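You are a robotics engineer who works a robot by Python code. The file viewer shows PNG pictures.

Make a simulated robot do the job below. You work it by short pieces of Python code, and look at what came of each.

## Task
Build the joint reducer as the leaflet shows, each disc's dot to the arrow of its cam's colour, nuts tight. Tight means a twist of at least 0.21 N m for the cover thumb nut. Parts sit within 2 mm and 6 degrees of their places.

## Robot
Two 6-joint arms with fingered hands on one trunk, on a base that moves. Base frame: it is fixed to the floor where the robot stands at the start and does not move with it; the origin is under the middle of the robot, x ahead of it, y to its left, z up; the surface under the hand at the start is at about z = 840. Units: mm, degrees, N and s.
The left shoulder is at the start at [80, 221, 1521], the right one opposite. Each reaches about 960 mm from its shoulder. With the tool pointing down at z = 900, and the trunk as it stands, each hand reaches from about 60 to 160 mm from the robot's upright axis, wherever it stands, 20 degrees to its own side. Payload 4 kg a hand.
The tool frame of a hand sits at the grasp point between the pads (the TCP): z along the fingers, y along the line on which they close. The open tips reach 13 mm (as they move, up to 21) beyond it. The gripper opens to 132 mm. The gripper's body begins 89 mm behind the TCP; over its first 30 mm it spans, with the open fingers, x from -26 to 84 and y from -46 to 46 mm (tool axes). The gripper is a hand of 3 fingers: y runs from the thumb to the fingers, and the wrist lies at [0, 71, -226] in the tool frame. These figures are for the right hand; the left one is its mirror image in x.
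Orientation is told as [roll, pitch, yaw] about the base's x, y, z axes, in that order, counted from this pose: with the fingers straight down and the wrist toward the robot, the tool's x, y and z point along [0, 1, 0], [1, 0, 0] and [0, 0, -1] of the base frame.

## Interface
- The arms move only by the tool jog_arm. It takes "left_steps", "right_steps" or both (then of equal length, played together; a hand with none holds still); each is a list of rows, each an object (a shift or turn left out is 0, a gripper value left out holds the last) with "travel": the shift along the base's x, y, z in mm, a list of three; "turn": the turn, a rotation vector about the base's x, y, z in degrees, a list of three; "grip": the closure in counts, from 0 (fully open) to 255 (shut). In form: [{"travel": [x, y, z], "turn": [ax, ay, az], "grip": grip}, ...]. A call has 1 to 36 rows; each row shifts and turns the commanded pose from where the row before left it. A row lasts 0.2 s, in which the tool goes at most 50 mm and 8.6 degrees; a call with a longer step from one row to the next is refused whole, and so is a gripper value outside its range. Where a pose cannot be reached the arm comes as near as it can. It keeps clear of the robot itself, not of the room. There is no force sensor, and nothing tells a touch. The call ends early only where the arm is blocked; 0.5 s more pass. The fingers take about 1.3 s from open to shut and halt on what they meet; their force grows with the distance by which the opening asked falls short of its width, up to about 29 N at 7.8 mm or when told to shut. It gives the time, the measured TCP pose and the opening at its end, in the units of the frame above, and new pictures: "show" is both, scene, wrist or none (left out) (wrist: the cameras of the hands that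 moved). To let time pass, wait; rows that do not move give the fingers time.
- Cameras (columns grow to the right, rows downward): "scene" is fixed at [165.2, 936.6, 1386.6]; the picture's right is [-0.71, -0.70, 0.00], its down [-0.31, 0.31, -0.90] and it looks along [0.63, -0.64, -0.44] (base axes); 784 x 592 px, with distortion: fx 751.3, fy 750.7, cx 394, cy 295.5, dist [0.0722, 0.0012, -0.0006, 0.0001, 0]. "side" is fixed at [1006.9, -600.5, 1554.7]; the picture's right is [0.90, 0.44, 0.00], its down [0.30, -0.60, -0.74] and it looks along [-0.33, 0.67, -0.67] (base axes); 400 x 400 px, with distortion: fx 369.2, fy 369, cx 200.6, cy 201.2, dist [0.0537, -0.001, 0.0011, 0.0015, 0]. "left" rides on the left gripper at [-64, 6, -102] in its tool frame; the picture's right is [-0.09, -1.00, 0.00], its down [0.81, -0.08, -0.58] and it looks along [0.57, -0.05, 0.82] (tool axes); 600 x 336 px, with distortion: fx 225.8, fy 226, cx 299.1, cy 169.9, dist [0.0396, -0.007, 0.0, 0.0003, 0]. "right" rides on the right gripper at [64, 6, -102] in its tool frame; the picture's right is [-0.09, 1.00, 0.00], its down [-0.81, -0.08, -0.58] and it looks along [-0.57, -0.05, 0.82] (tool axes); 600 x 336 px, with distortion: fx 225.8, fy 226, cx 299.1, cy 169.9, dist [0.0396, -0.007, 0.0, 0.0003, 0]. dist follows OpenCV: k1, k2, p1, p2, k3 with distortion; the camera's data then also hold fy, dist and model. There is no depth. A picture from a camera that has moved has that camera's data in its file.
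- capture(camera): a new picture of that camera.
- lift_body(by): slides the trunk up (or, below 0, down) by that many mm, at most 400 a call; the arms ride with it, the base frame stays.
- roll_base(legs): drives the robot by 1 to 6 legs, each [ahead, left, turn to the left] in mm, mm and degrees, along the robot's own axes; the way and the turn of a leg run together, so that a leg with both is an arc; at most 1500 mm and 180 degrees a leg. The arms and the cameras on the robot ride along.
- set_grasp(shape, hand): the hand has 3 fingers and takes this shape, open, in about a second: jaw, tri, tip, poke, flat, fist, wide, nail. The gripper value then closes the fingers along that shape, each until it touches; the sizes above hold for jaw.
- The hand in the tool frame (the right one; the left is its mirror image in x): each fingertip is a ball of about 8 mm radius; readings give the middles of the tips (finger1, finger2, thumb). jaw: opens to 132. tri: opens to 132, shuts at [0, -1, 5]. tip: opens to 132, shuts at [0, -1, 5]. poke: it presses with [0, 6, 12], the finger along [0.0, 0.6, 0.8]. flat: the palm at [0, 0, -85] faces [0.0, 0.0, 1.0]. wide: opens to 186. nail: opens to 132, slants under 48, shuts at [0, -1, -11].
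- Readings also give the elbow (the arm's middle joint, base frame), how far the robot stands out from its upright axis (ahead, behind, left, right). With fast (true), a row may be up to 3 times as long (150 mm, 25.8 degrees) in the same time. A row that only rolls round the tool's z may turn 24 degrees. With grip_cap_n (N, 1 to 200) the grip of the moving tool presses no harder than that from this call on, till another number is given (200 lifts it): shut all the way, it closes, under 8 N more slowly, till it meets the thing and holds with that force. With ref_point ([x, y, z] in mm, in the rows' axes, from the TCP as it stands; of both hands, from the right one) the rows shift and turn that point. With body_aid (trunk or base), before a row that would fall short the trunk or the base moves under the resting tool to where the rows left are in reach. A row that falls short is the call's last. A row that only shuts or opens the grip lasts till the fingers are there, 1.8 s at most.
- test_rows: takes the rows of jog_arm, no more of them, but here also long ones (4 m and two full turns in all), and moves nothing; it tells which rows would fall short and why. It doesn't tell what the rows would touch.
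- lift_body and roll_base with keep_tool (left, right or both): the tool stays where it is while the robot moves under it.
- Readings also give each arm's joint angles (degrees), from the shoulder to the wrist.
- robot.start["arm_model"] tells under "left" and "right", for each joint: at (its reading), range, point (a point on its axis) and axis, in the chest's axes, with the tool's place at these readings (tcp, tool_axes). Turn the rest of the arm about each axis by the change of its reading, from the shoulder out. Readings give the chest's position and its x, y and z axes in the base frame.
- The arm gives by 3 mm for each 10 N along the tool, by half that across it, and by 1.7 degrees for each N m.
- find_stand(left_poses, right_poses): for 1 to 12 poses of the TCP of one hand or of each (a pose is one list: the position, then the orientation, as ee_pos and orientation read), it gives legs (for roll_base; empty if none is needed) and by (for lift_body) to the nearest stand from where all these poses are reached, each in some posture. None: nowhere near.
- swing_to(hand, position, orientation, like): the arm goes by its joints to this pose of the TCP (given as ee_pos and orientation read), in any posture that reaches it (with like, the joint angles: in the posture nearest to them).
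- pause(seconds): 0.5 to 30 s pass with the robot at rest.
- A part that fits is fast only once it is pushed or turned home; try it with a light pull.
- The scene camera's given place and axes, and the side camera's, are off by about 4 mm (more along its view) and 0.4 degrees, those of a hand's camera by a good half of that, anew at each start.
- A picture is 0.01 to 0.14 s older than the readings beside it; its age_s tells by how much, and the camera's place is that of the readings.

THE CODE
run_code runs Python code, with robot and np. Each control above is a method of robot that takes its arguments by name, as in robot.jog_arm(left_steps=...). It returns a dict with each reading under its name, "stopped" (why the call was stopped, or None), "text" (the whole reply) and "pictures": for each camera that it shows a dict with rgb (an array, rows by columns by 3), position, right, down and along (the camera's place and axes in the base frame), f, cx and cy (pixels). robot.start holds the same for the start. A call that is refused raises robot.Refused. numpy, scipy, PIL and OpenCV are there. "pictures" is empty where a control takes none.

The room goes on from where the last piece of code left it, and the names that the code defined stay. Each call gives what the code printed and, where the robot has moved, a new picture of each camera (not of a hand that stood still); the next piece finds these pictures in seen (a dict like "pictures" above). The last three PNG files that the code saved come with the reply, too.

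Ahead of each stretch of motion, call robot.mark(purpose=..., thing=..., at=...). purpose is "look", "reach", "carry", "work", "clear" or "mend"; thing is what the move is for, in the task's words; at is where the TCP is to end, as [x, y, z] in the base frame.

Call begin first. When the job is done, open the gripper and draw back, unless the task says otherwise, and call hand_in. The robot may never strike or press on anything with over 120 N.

Request:
begin()

```text
The code runs in /workdir/runs/start0.
time_s: 0.0
left_ee_pos: [727.9, 221.2, 991.5]
left_orientation: [-0.1, -28.5, 0.0]
left_opening: 131.7
left_shape: jaw
left_fingertips: [[-11.1, 74.4, 4.8], [12.0, 74.3, 5.3], [0.0, -76.3, 3.7]]
left_joint angles: [0.0, 36.6, 0.0, 56.8, 0.0, -104.6, 0.0]
left_elbow: [335.3, 217.7, 1240.0]
right_ee_pos: [659.7, -170.0, 985.8]
right_orientation: [0.1, 0.1, 0.0]
right_opening: 131.7
right_shape: jaw
right_fingertips: [[12.8, 73.9, 4.2], [-12.7, 74.0, 4.9], [0.6, -75.0, 3.4]]
right_joint angles: [-4.5, 54.2, 0.0, 21.8, 3.2, -115.8, 4.9]
right_elbow: [405.6, -195.6, 1330.7]
trunk travel left (down, up): [-774.0, 66.0]
robot x, y, heading: [-0.1, 1.3, 0.2]
stands out: [807.0, 290.0, 293.0, 298.0]
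chest position: [6.3, -0.3, 1521.0]
chest axes: [[1.0, 0.0, -0.0039], [0.0, 1.0, -0.0001], [0.0039, 0.0001, 1.0]]
at 0 s; pictures: scene, right, left, side
```

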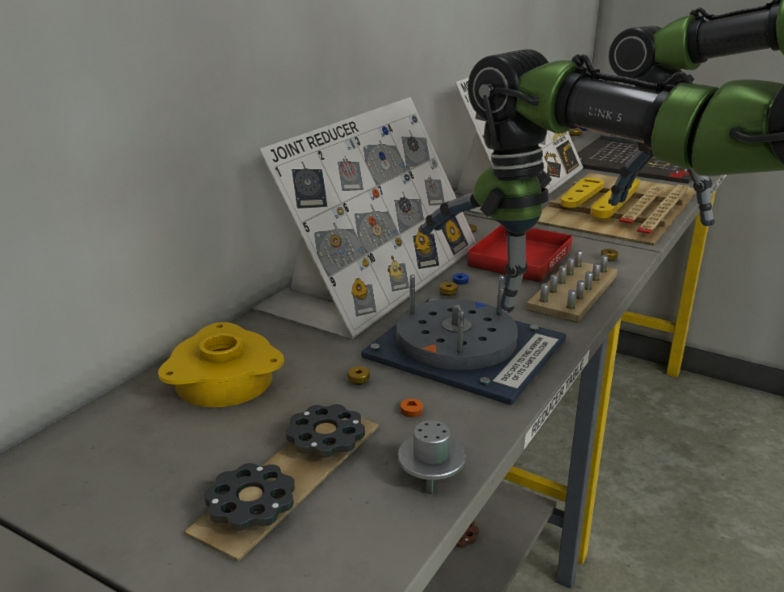

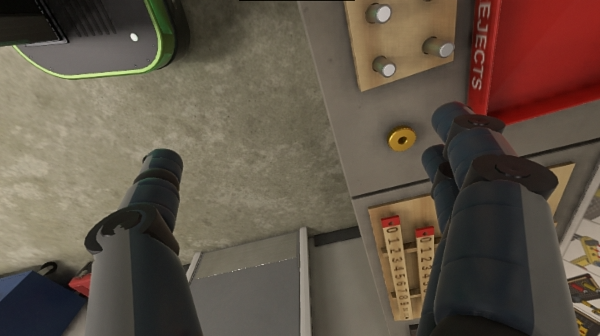

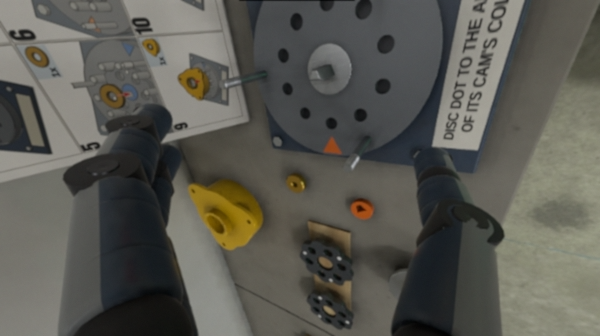

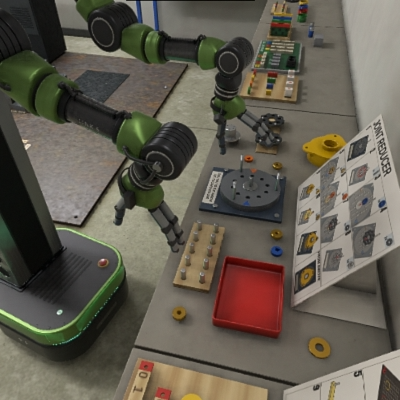

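```python
import cv2, json
from PIL import Image
print(robot.start.keys())
for k,v in robot.start.items():
    if k not in('pictures','text'): print(k, v)
P=robot.start['pictures']
for k,v in P.items():
    print(k,{a:(b if a!='rgb' else b.shape) for a,b in v.items()})
def crop(img,box,s,name):
    im=Image.fromarray(np.asarray(img).astype(np.uint8)).crop(box)
    im=im.resize((int(im.width*s),int(im.height*s)),Image.LANCZOS); im.save(name); return im
crop(P['scene']['rgb'],(255,90,485,340),5,'a.png')
crop(P['scene']['rgb'],(340,220,640,430),4.5,'b.png')
crop(P['scene']['rgb'],(140,300,480,570),4,'c.png')
```

```text
dict_keys(['stopped', 'text', 'time_s', 'left_ee_pos', 'left_orientation', 'left_opening', 'left_shape', 'left_fingertips', 'left_joint angles', 'left_elbow', 'right_ee_pos', 'right_orientation', 'right_opening', 'right_shape', 'right_fingertips', 'right_joint angles', 'right_elbow', 'trunk travel left (down, up)', 'robot x, y, heading', 'stands out', 'chest position', 'chest axes', 'pictures', 'arm_model'])
stopped None
time_s 0.0
left_ee_pos [727.9, 221.2, 991.5]
left_orientation [-0.1, -28.5, 0.0]
left_opening 131.7
left_shape jaw
left_fingertips [[-11.1, 74.4, 4.8], [12.0, 74.3, 5.3], [0.0, -76.3, 3.7]]
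left_joint angles [0.0, 36.6, 0.0, 56.8, 0.0, -104.6, 0.0]
left_elbow [335.3, 217.7, 1240.0]
right_ee_pos [659.7, -170.0, 985.8]
right_orientation [0.1, 0.1, 0.0]
right_opening 131.7
right_shape jaw
right_fingertips [[12.8, 73.9, 4.2], [-12.7, 74.0, 4.9], [0.6, -75.0, 3.4]]
right_joint angles [-4.5, 54.2, 0.0, 21.8, 3.2, -115.8, 4.9]
right_elbow [405.6, -195.6, 1330.7]
trunk travel left (down, up) [-774.0, 66.0]
robot x, y, heading [-0.1, 1.3, 0.2]
stands out [807.0, 290.0, 293.0, 298.0]
chest position [6.3, -0.3, 1521.0]
chest axes [[1.0, 0.0, -0.0039], [0.0, 1.0, -0.0001], [0.0039, 0.0001, 1.0]]
arm_model {'left': {'at': [0.0, 36.61, 0.0, 56.77, 0.0, -104.58, 0.01], 'range': [[-107.0, 107.0], [-66.0, 124.0], [0.0, 0.0], [2.0, 147.0], [-164.0, 164.0], [-115.0, 115.0], [-172.0, 172.0]], 'point': [[73.7, 220.6, 104.1], [74.1, 220.6, 0.5], [141.5, 220.6, -89.6], [329.3, 220.6, -276.9], [440.9, 220.7, -307.9], [673.0, 220.7, -293.3], [659.7, 220.7, -362.0]], 'axis': [[-0.0039, -0.0001, 1.0], [0.0, -1.0, -0.0001], [0.0, 0.0, 0.0], [0.0, -1.0, -0.0001], [-0.998, 0.0, -0.0629], [0.0, -1.0, -0.0001], [0.1903, -0.0001, 0.9817]], 'slides': [False, False, False, False, False, False, False], 'tcp': [720.7, 220.7, -524.8], 'tool_axes': [[-0.0002, 1.0, 0.0002], [0.8744, 0.0001, 0.4853], [0.4853, 0.0002, -0.8744]]}, 'right': {'at': [-4.51, 54.22, 0.0, 21.85, 3.21, -115.82, 4.86], 'range': [[-107.0, 107.0], [-66.0, 124.0], [0.0, 0.0], [2.0, 147.0], [-164.0, 164.0], [-115.0, 115.0], [-172.0, 172.0]], 'point': [[73.7, -221.1, 104.0], [74.1, -221.1, 0.4], [165.3, -213.9, -65.0], [400.2, -195.3, -186.8], [497.2, -187.7, -249.6], [722.5, -169.9, -304.7], [677.8, -169.9, -358.6]], 'axis': [[0.0039, 0.0001, -1.0], [0.0787, -0.9969, 0.0002], [0.0, 0.0, 0.0], [0.0787, -0.9969, 0.0002], [0.9685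, 0.0764, -0.237], [0.0654, -0.9964, -0.0542], [-0.6381, 0.0, -0.7699]], 'slides': [False, False, False, False, False, False, False], 'tcp': [653.1, -169.9, -530.8], 'tool_axes': [[-0.0001, 1.0, 0.0001], [1.0, 0.0001, 0.0061], [0.0061, 0.0001, -1.0]]}}
scene {'position': array([ 165.2,  936.6, 1386.6]), 'right': array([-0.71  , -0.7042,  0.    ]), 'down': array([-0.3075,  0.3101, -0.8996]), 'along': array([ 0.6335, -0.6387, -0.4367]), 'f': 751.3, 'cx': 394.0, 'cy': 295.5, 'fy': 750.7, 'dist': array([ 0.0722,  0.0012, -0.0006,  0.0001,  0.    ]), 'model': 'radial', 'age_s': 0.031, 'rgb': (592, 784, 3)}
right {'position': array([ 667.8, -106.2, 1086.4]), 'right': array([ 0.9957, -0.0924, -0.002 ]), 'down': array([-0.0745, -0.815 ,  0.5746]), 'along': array([-0.0547, -0.572 , -0.8185]), 'f': 225.8, 'cx': 299.1, 'cy': 169.9, 'fy': 226.0, 'dist': array([ 0.0396, -0.007 ,  0.    ,  0.0003,  0.    ]), 'model': 'radial', 'age_s': 0.027, 'rgb': (336, 600, 3)}
left {'position': array([ 685.2,  157.3, 1083.1]), 'right': array([-0.8743, -0.0925, -0.4765]), 'down': array([-0.3418,  0.8143,  0.4691]), 'along': array([ 0.3447,  0.573 , -0.7435]), 'f': 225.8, 'cx': 299.1, 'cy': 169.9, 'fy': 226.0, 'dist': array([ 0.0396, -0.007 ,  0.    ,  0.0003,  0.    ]), 'model': 'radial', 'age_s': 0.056, 'rgb': (336, 600, 3)}
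side {'position': array([1006.9, -600.5, 1554.7]), 'right': array([0.8963, 0.4435, 0.    ]), 'down': array([ 0.2959, -0.598 , -0.7449]), 'along': array([-0.3304,  0.6676, -0.6672]), 'f': 369.2, 'cx': 200.6, 'cy': 201.2, 'fy': 369.0, 'dist': array([ 0.0537, -0.001 ,  0.0011,  0.0015,  0.    ]), 'model': 'radial', 'age_s': 0.036, 'rgb': (400, 400, 3)}
at 0 s; pictures: a.png, b.png, c.png
```

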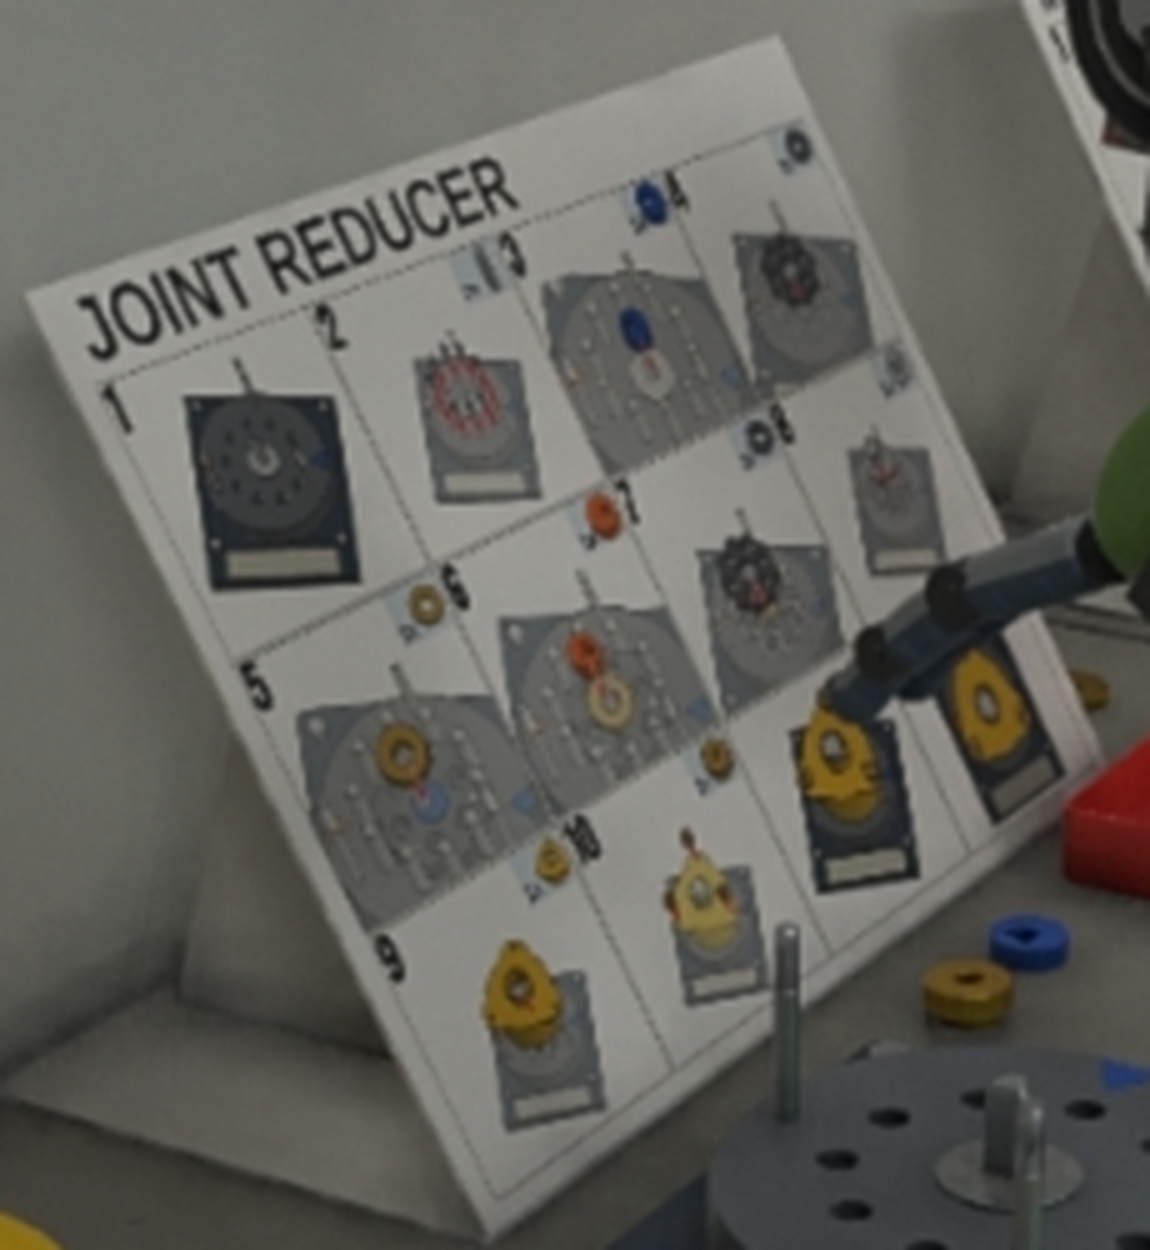

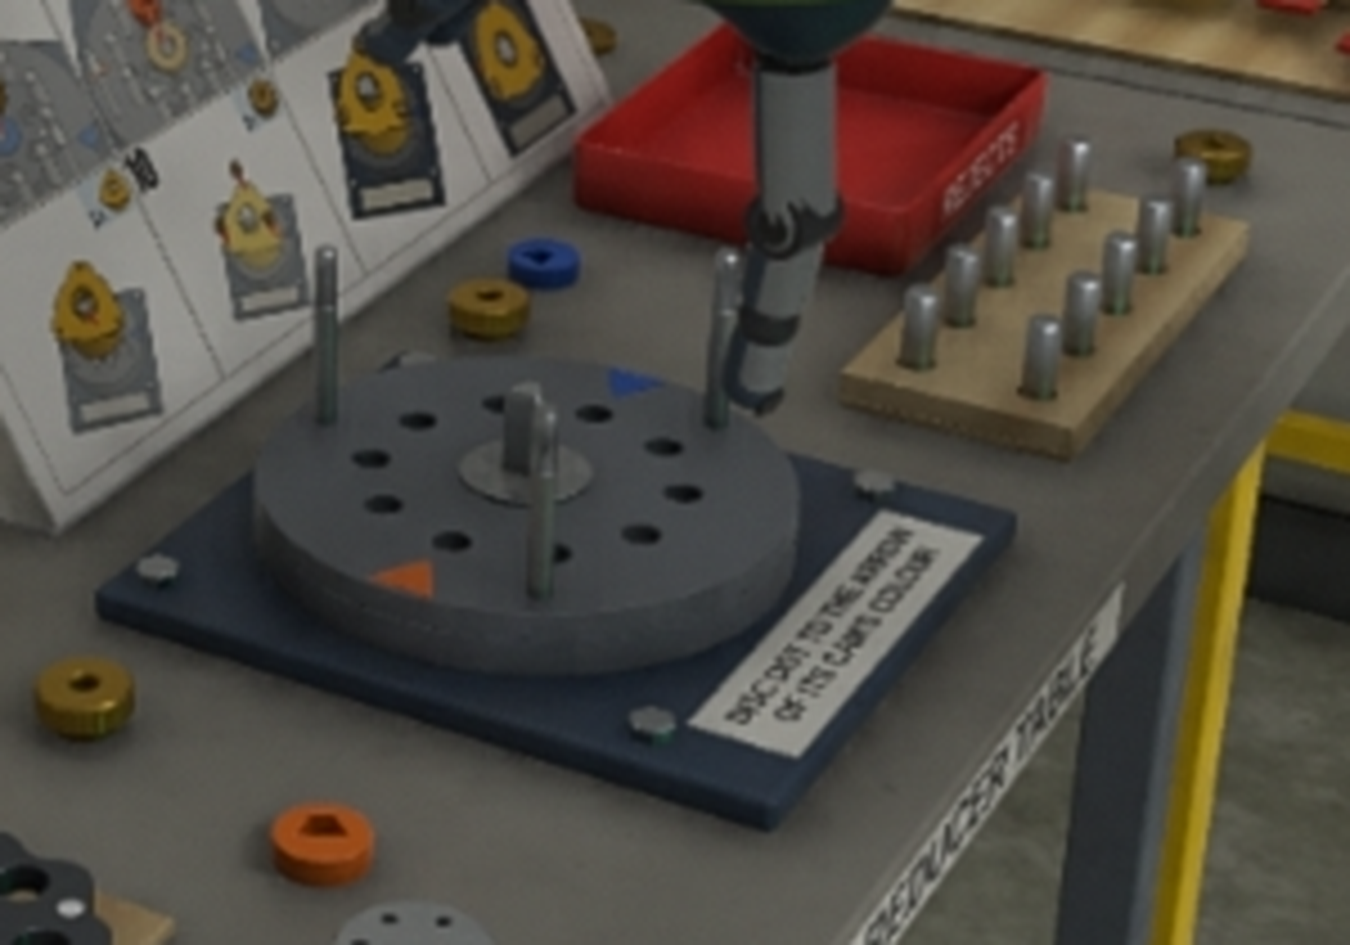

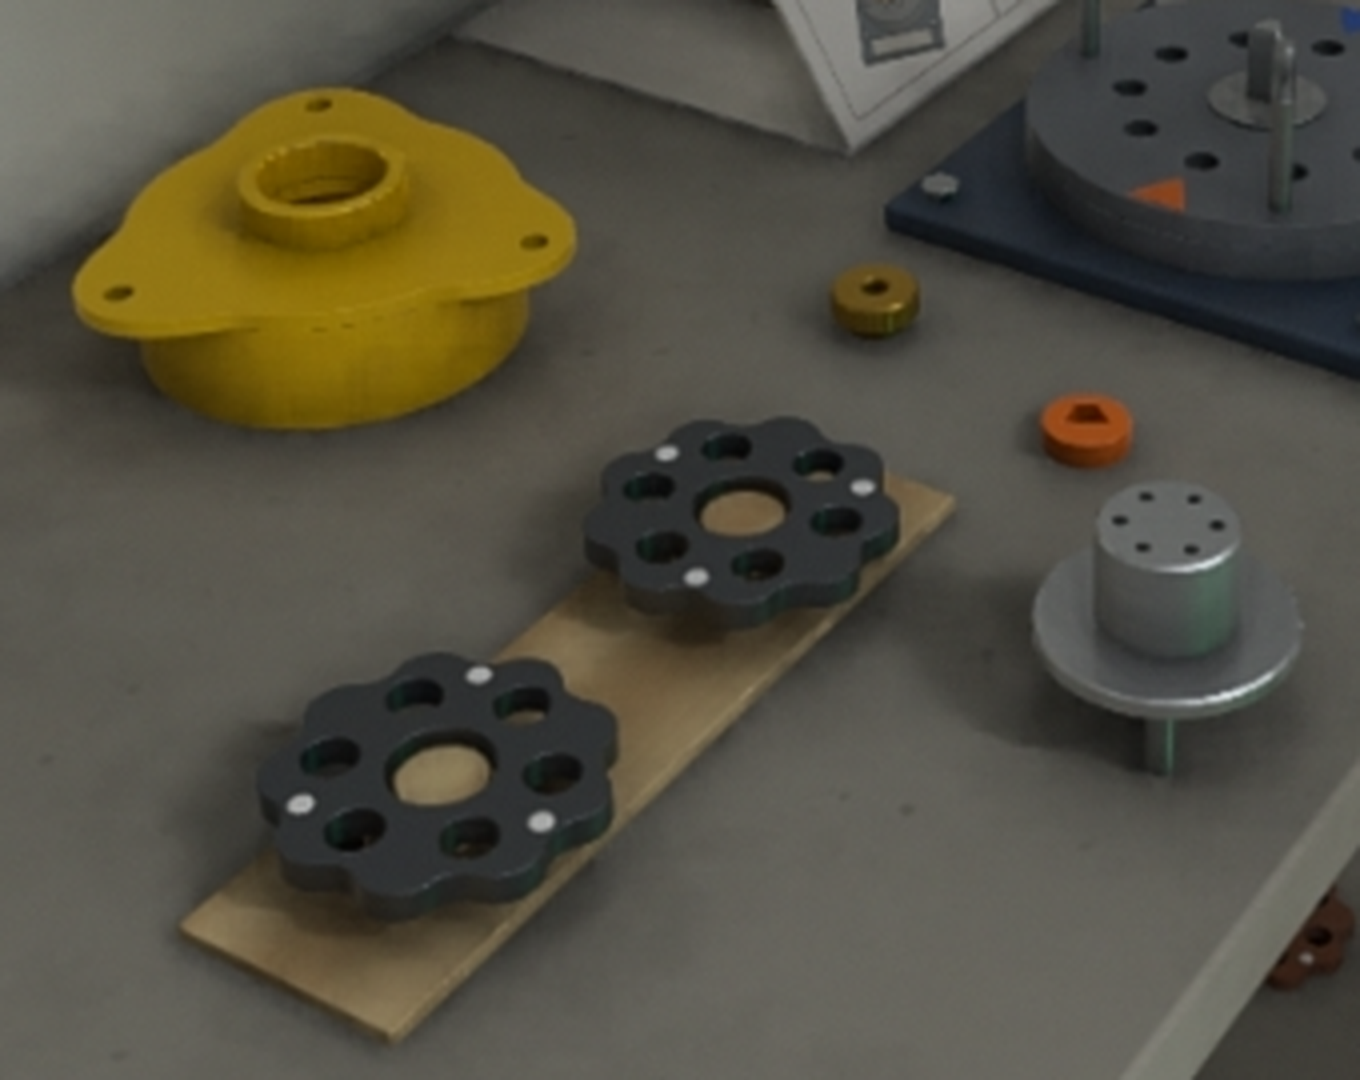

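```python
def cap(cam,n=6):
    ims=[];
    for i in range(n):
        r=robot.capture(camera=cam); p=r['pictures'][cam]; ims.append(p['rgb'].astype(np.float32))
    p=dict(p); p['rgb']=np.clip(np.mean(ims,0),0,255).astype(np.uint8); p['f32']=np.mean(ims,0); return p
S0={c:cap(c,8) for c in ['scene','side','left','right']}
crop(S0['side']['rgb'],(150,110,400,380),5,'a.png')
crop(S0['left']['rgb'],(0,0,600,336),2.6,'b.png')
crop(S0['right']['rgb'],(300,0,600,336),3.5,'c.png')
```

```text
at 0 s; pictures: a.png, b.png, c.png
```

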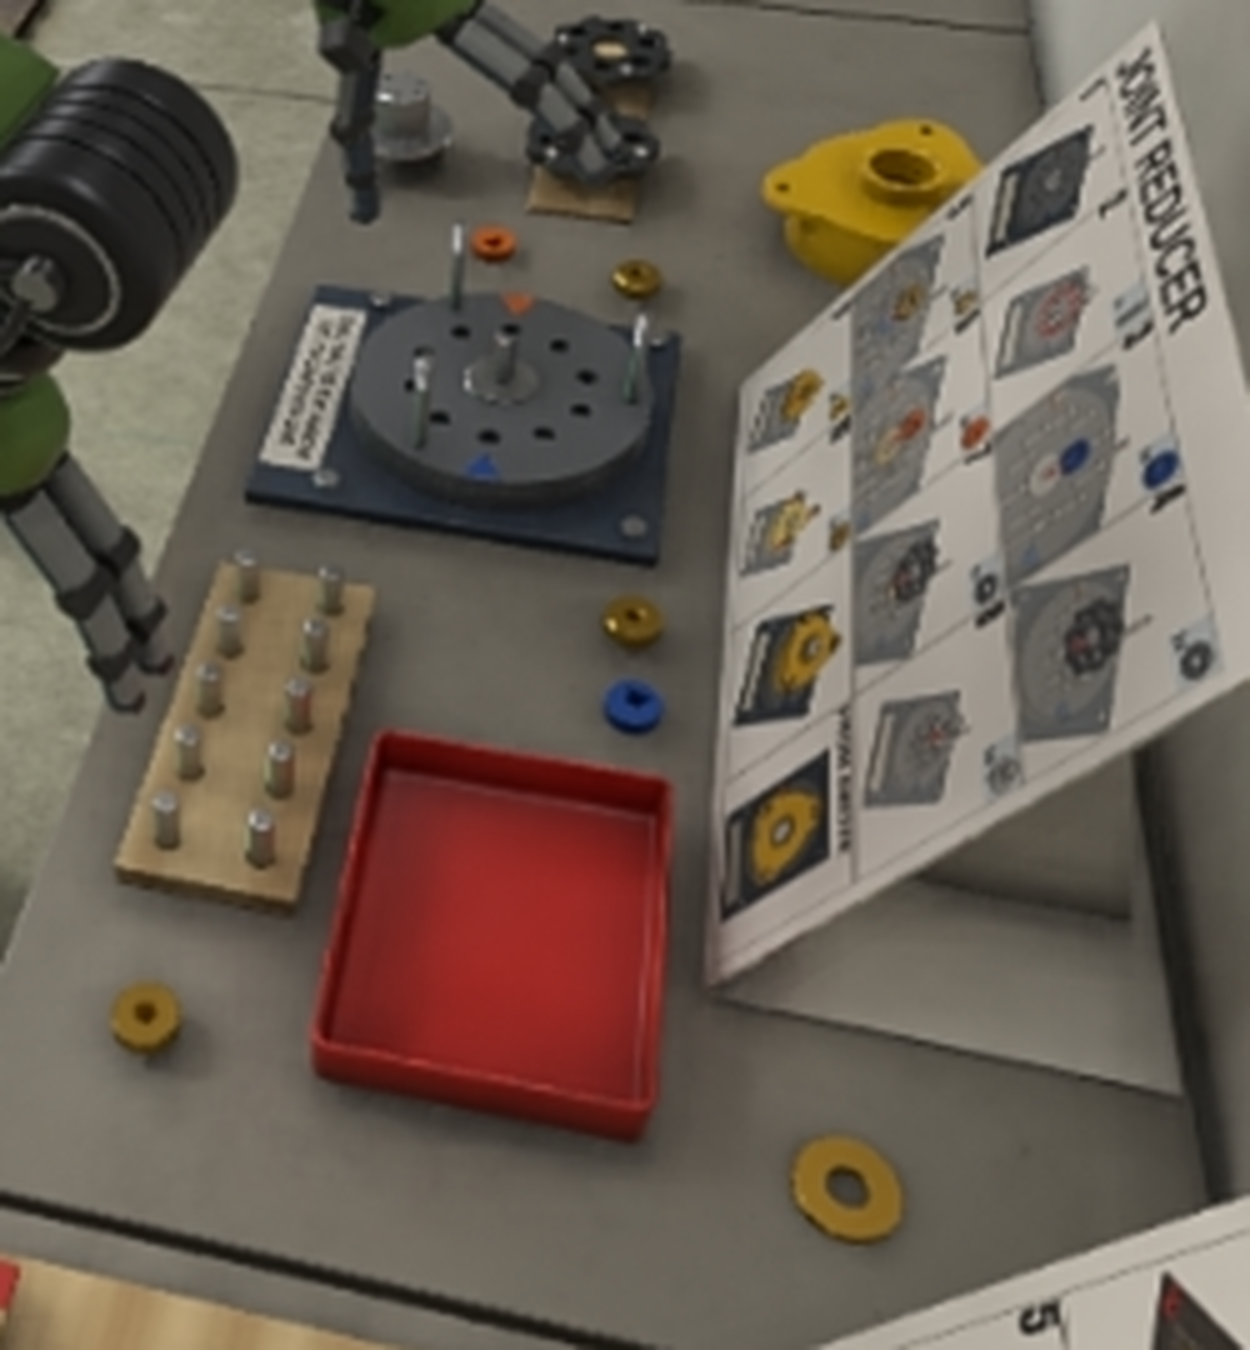

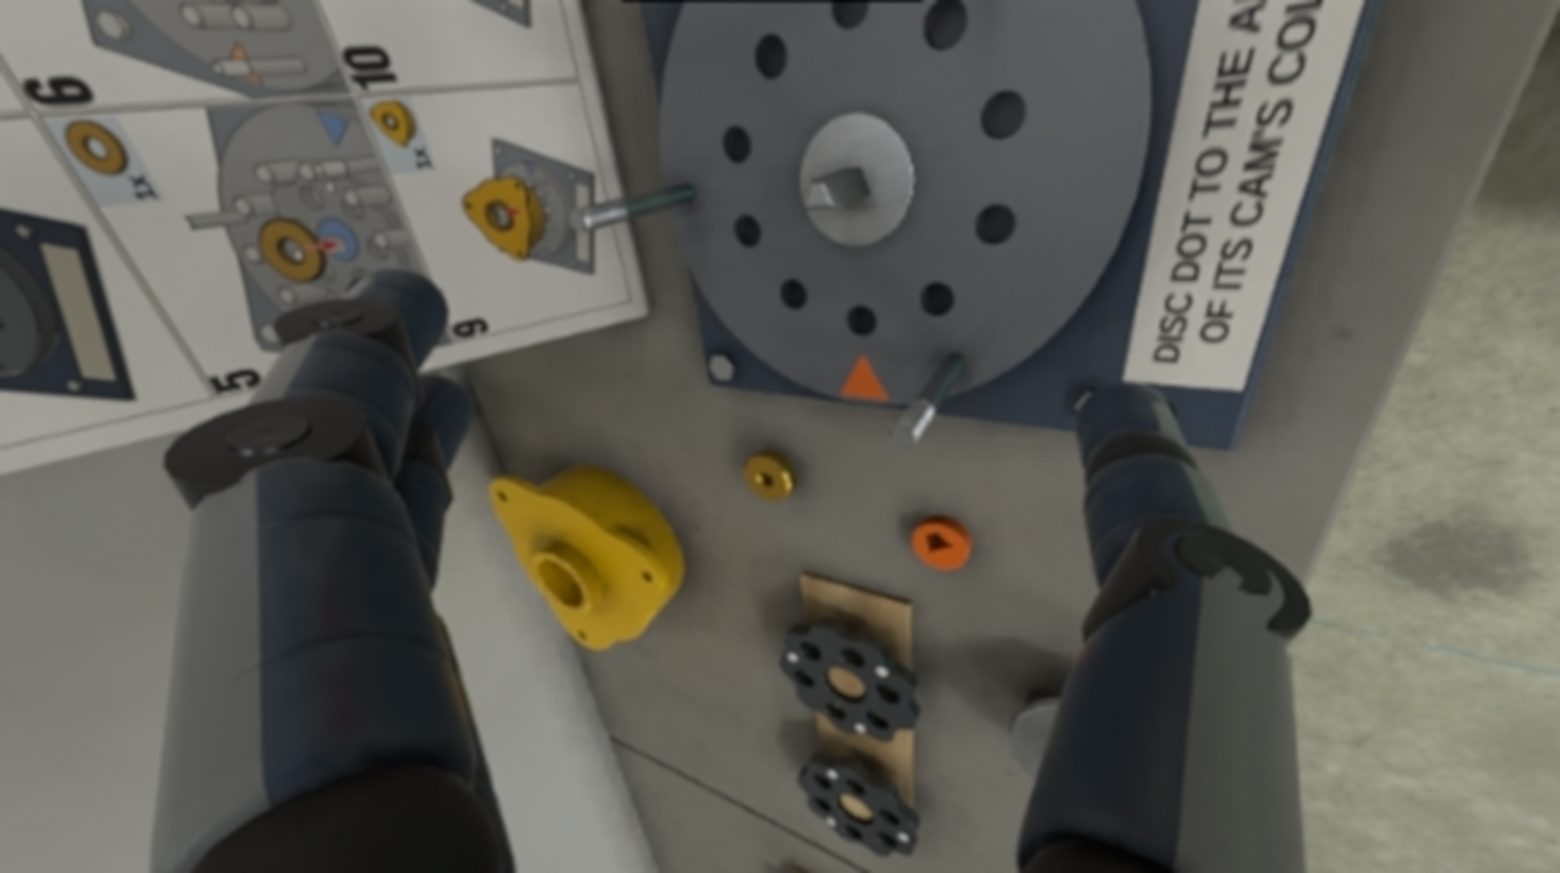

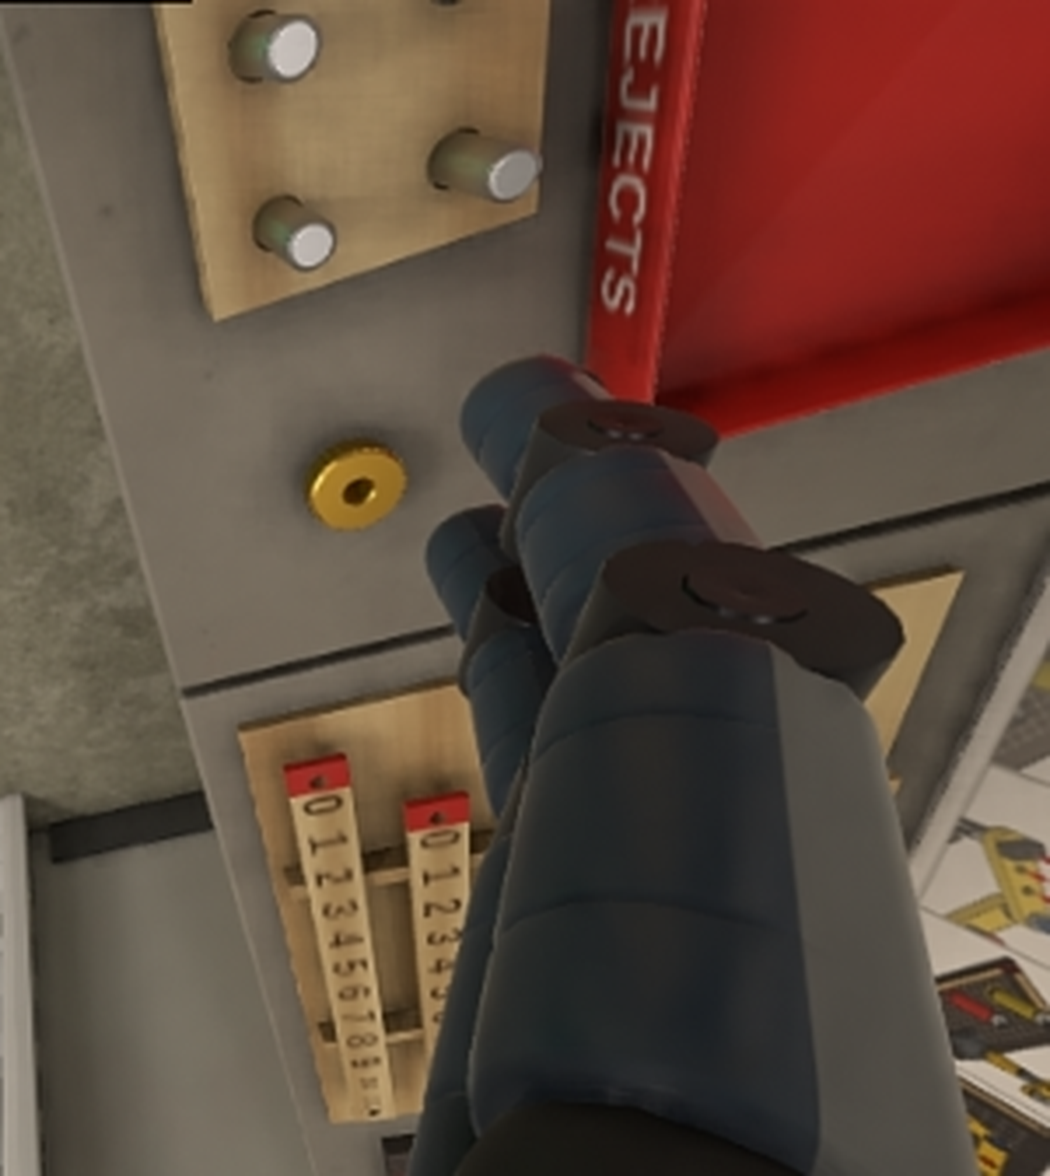

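```python
from scipy.spatial.transform import Rotation as Rot
from scipy.optimize import least_squares
def Kof(p): return np.array([[p['f'],0,p['cx']],[0,p['fy'],p['cy']],[0,0,1.]])
def Rof(p): return np.array([p['right'],p['down'],p['along']],float)
def proj(p,X):
    X=np.atleast_2d(np.asarray(X,float)); c=(X-p['position'])@Rof(p).T
    x=c[:,0]/c[:,2]; y=c[:,1]/c[:,2]; k1,k2,p1,p2,k3=p['dist']; r2=x*x+y*y
    d=1+k1*r2+k2*r2*r2+k3*r2**3
    xd=x*d+2*p1*x*y+p2*(r2+2*x*x); yd=y*d+p1*(r2+2*y*y)+2*p2*x*y
    return np.stack([p['f']*xd+p['cx'],p['fy']*yd+p['cy']],1)
def ray(p,uv):
    uv=np.atleast_2d(np.asarray(uv,float))
    n=cv2.undistortPointsIter(uv.reshape(-1,1,2),Kof(p),np.asarray(p['dist'],float),None,None,(cv2.TERM_CRITERIA_COUNT|cv2.TERM_CRITERIA_EPS,50,1e-9)).reshape(-1,2)
    d=np.c_[n,np.ones(len(n))]@np.linalg.inv(Rof(p)).T
    return d/np.linalg.norm(d,axis=1,keepdims=True)
def atz(p,uv,z):
    d=ray(p,uv); t=(z-p['position'][2])/d[:,2]; return p['position']+d*t[:,None]
def tri(obs):
    A=np.zeros((3,3));b=np.zeros(3)
    for p,uv in obs:
        d=ray(p,uv)[0]; M=np.eye(3)-np.outer(d,d); A+=M; b+=M@p['position']
    X=np.linalg.solve(A,b)
    return X,[np.round(proj(p,X)[0]-uv,1) for p,uv in obs]
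def warp(img,src,W,H):
    M=cv2.getPerspectiveTransform(np.float32(src),np.float32([[0,0],[W,0],[W,H],[0,H]]))
    return cv2.warpPerspective(img,M,(W,H),flags=cv2.INTER_CUBIC)
a=warp(S0['scene']['rgb'],[(260,148),(411,97),(476,243),(353,338)],1500,1200)
Image.fromarray(a).save('a.png')
a=warp(S0['side']['rgb'],[(381,114),(415,238),(292,307),(298,186)],1500,1200)
Image.fromarray(a).save('b.png')
```

```text
at 0 s; pictures: a.png, b.png
```

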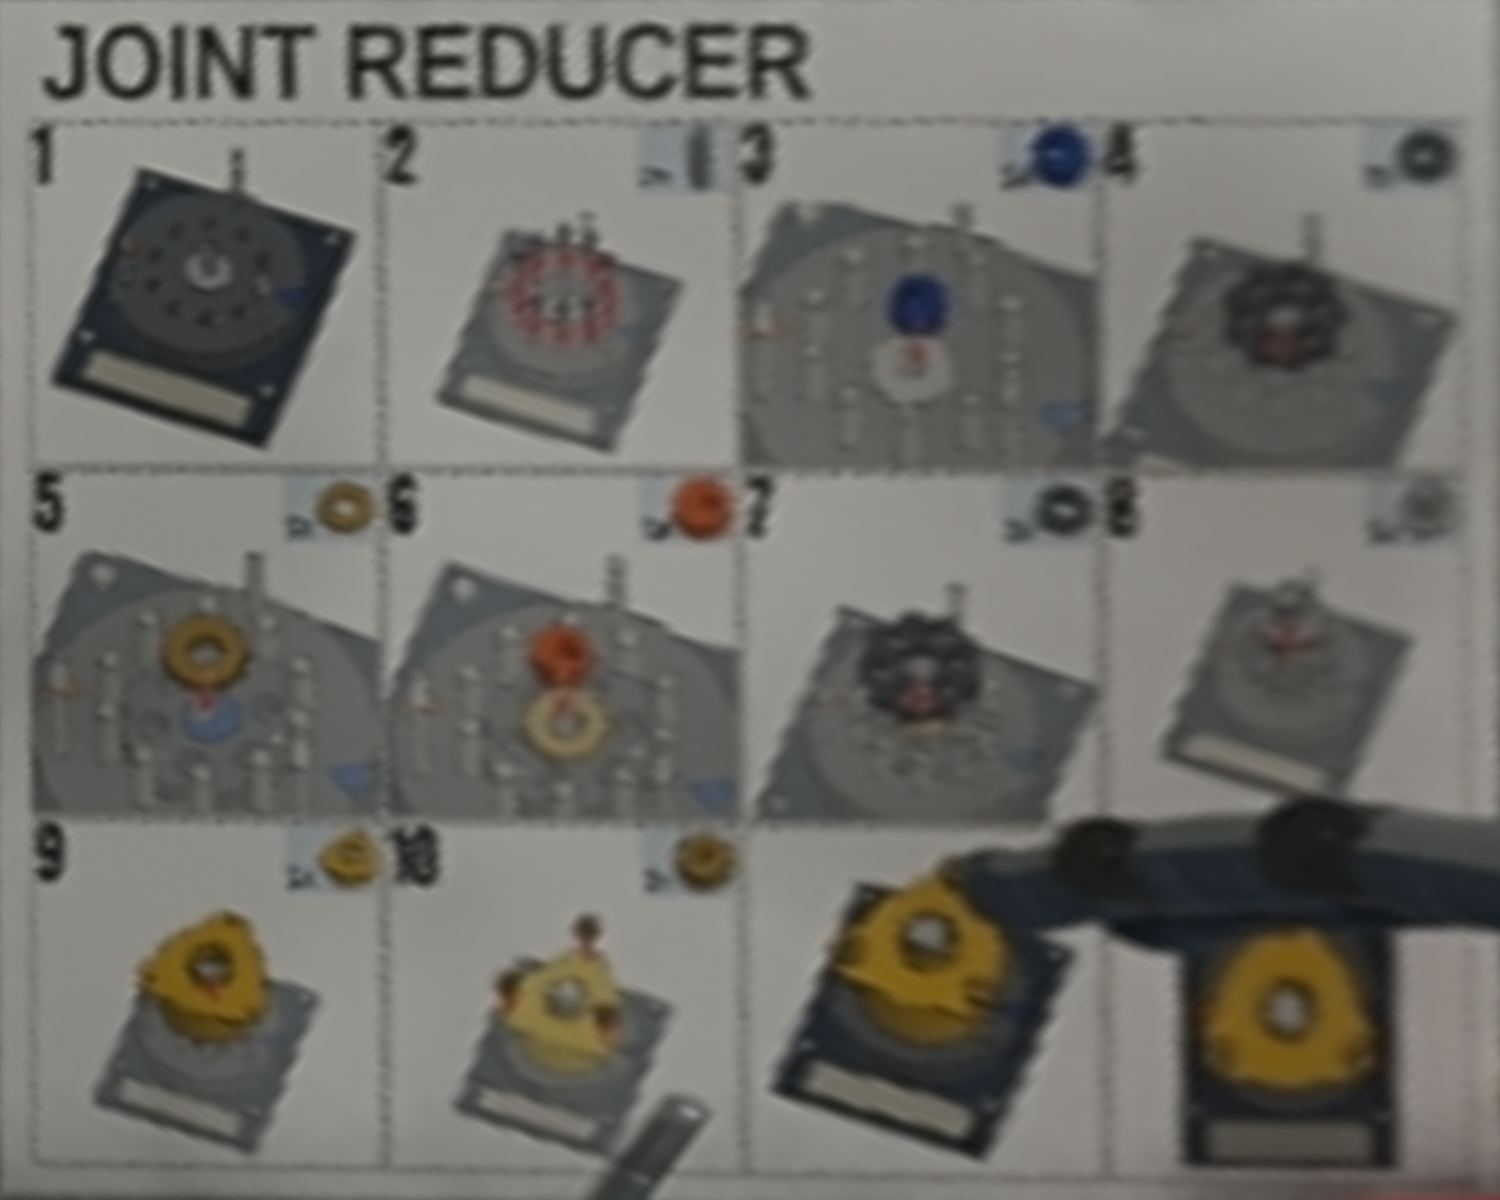

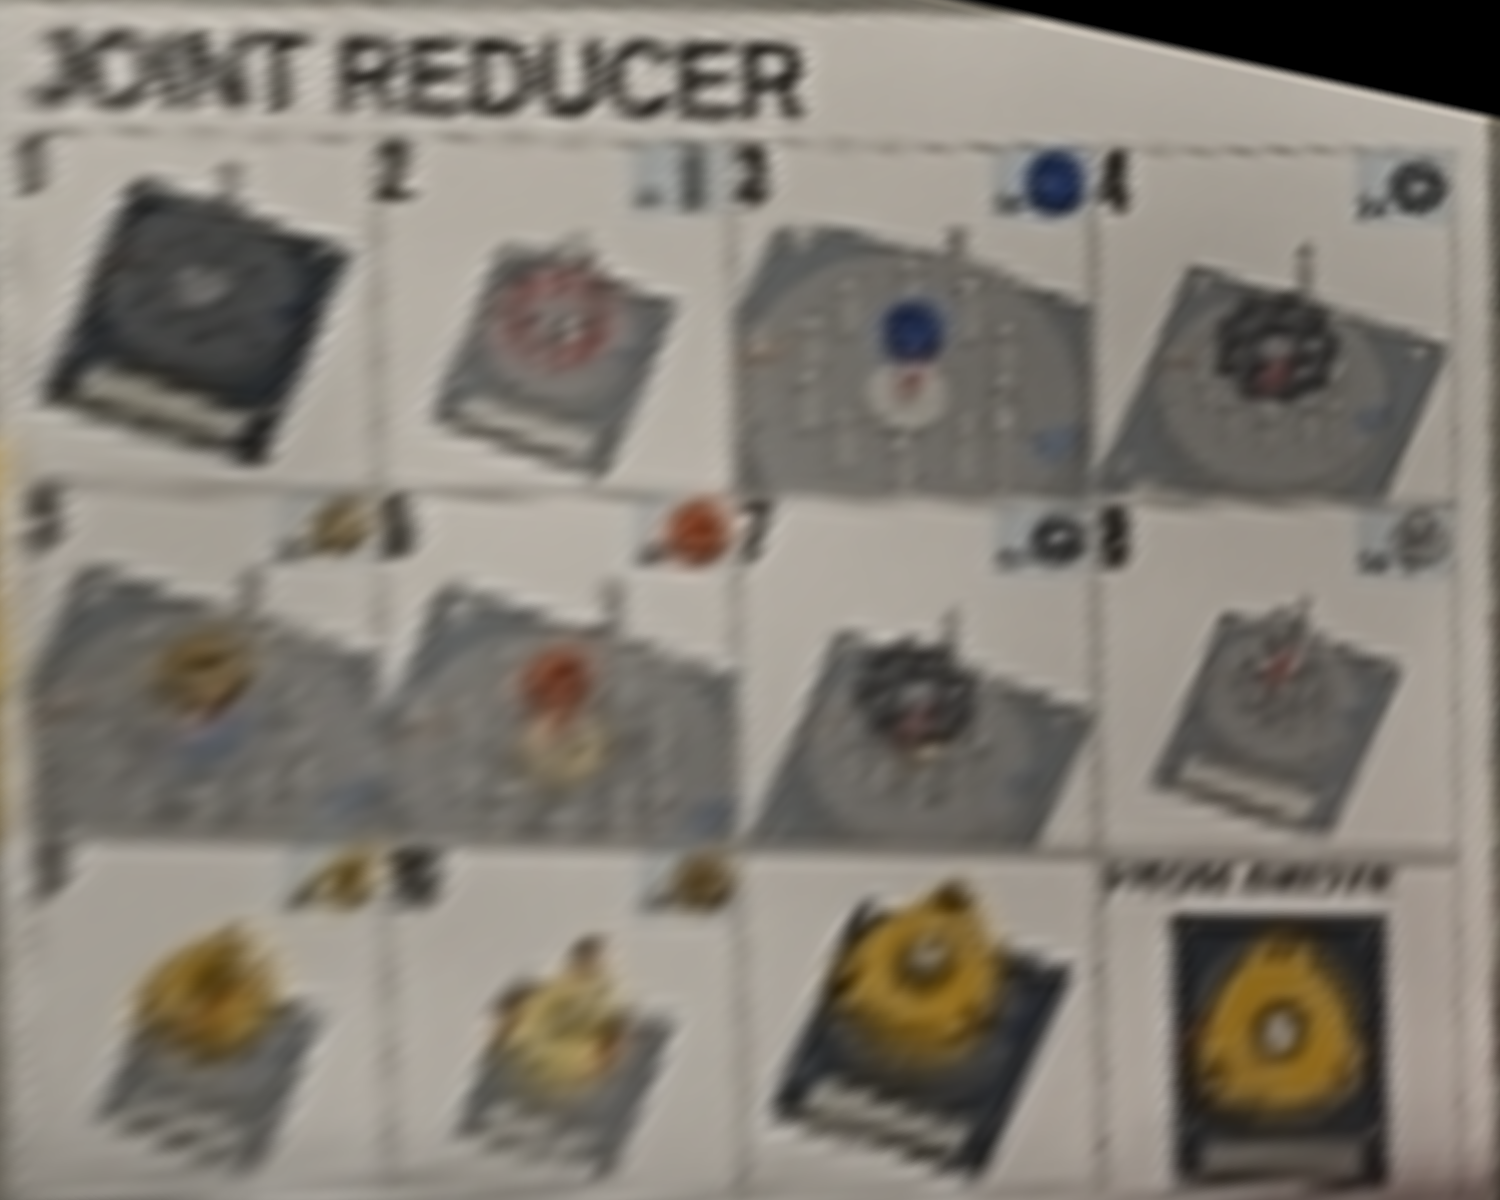

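```python
from PIL import ImageDraw
def zoom(p,box,s,name,pts=None,step=10,gain=1.0,ticks=True):
    img=p['rgb'] if isinstance(p,dict) else p
    x0,y0,x1,y1=box
    M=np.float32([[s,0,-(x0-0.5)*s-0.5],[0,s,-(y0-0.5)*s-0.5]])
    a=cv2.warpAffine(np.clip(img.astype(np.float32)*gain,0,255),M,(int((x1-x0)*s),int((y1-y0)*s)),flags=cv2.INTER_CUBIC)
    im=Image.fromarray(np.clip(a,0,255).astype(np.uint8)); d=ImageDraw.Draw(im)
    f=lambda u,v:((u-x0+0.5)*s-0.5,(v-y0+0.5)*s-0.5)
    if ticks:
        for u in range(int(np.ceil(x0/step))*step,int(x1),step):
            X=f(u,0)[0]; d.line([(X,0),(X,8)],fill=(255,255,0)); d.text((X+2,8),str(u),fill=(255,255,0))
        for v in range(int(np.ceil(y0/step))*step,int(y1),step):
            Y=f(0,v)[1]; d.line([(0,Y),(8,Y)],fill=(255,255,0)); d.text((10,Y-5),str(v),fill=(255,255,0))
    if pts is not None:
        for q in pts:
            X,Y=f(q[0],q[1]); d.ellipse([X-1.5,Y-1.5,X+1.5,Y+1.5],fill=(0,255,0))
    if name: im.save(name)
    return im
def blob(p,uv,r,dark=True,frac=0.5):
    img=p.get('f32',p['rgb']).astype(np.float32).mean(2); s=8
    u,v=uv
    for it in range(2):
        M=np.float32([[s,0,-(u-r)*s],[0,s,-(v-r)*s]])
        a=cv2.warpAffine(img,M,(int(2*r*s)+1,int(2*r*s)+1),flags=cv2.INTER_CUBIC)
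        if not dark: a=-a
        bg=np.median(np.r_[a[0],a[-1],a[:,0],a[:,-1]]); c=a.shape[0]//2
        fg=np.percentile(a[c-s:c+s,c-s:c+s],30)
        m=(a<bg+(fg-bg)*frac).astype(np.uint8)
        n,l=cv2.connectedComponents(m); k=l[c,c]
        if k==0: return np.array([u,v])
        yy,xx=np.nonzero(l==k); u,v=xx.mean()/s+u-r,yy.mean()/s+v-r
    return np.array([u,v])
zoom(S0['scene'],(355,265,570,405),7,'a.png',gain=1.5)
zoom(S0['left'],(230,0,480,180),6,'b.png',gain=1.3)
zoom(S0['side'],(190,145,295,230),13,'c.png',gain=1.3)
```

```text
at 0 s; pictures: a.png, b.png, c.png
```

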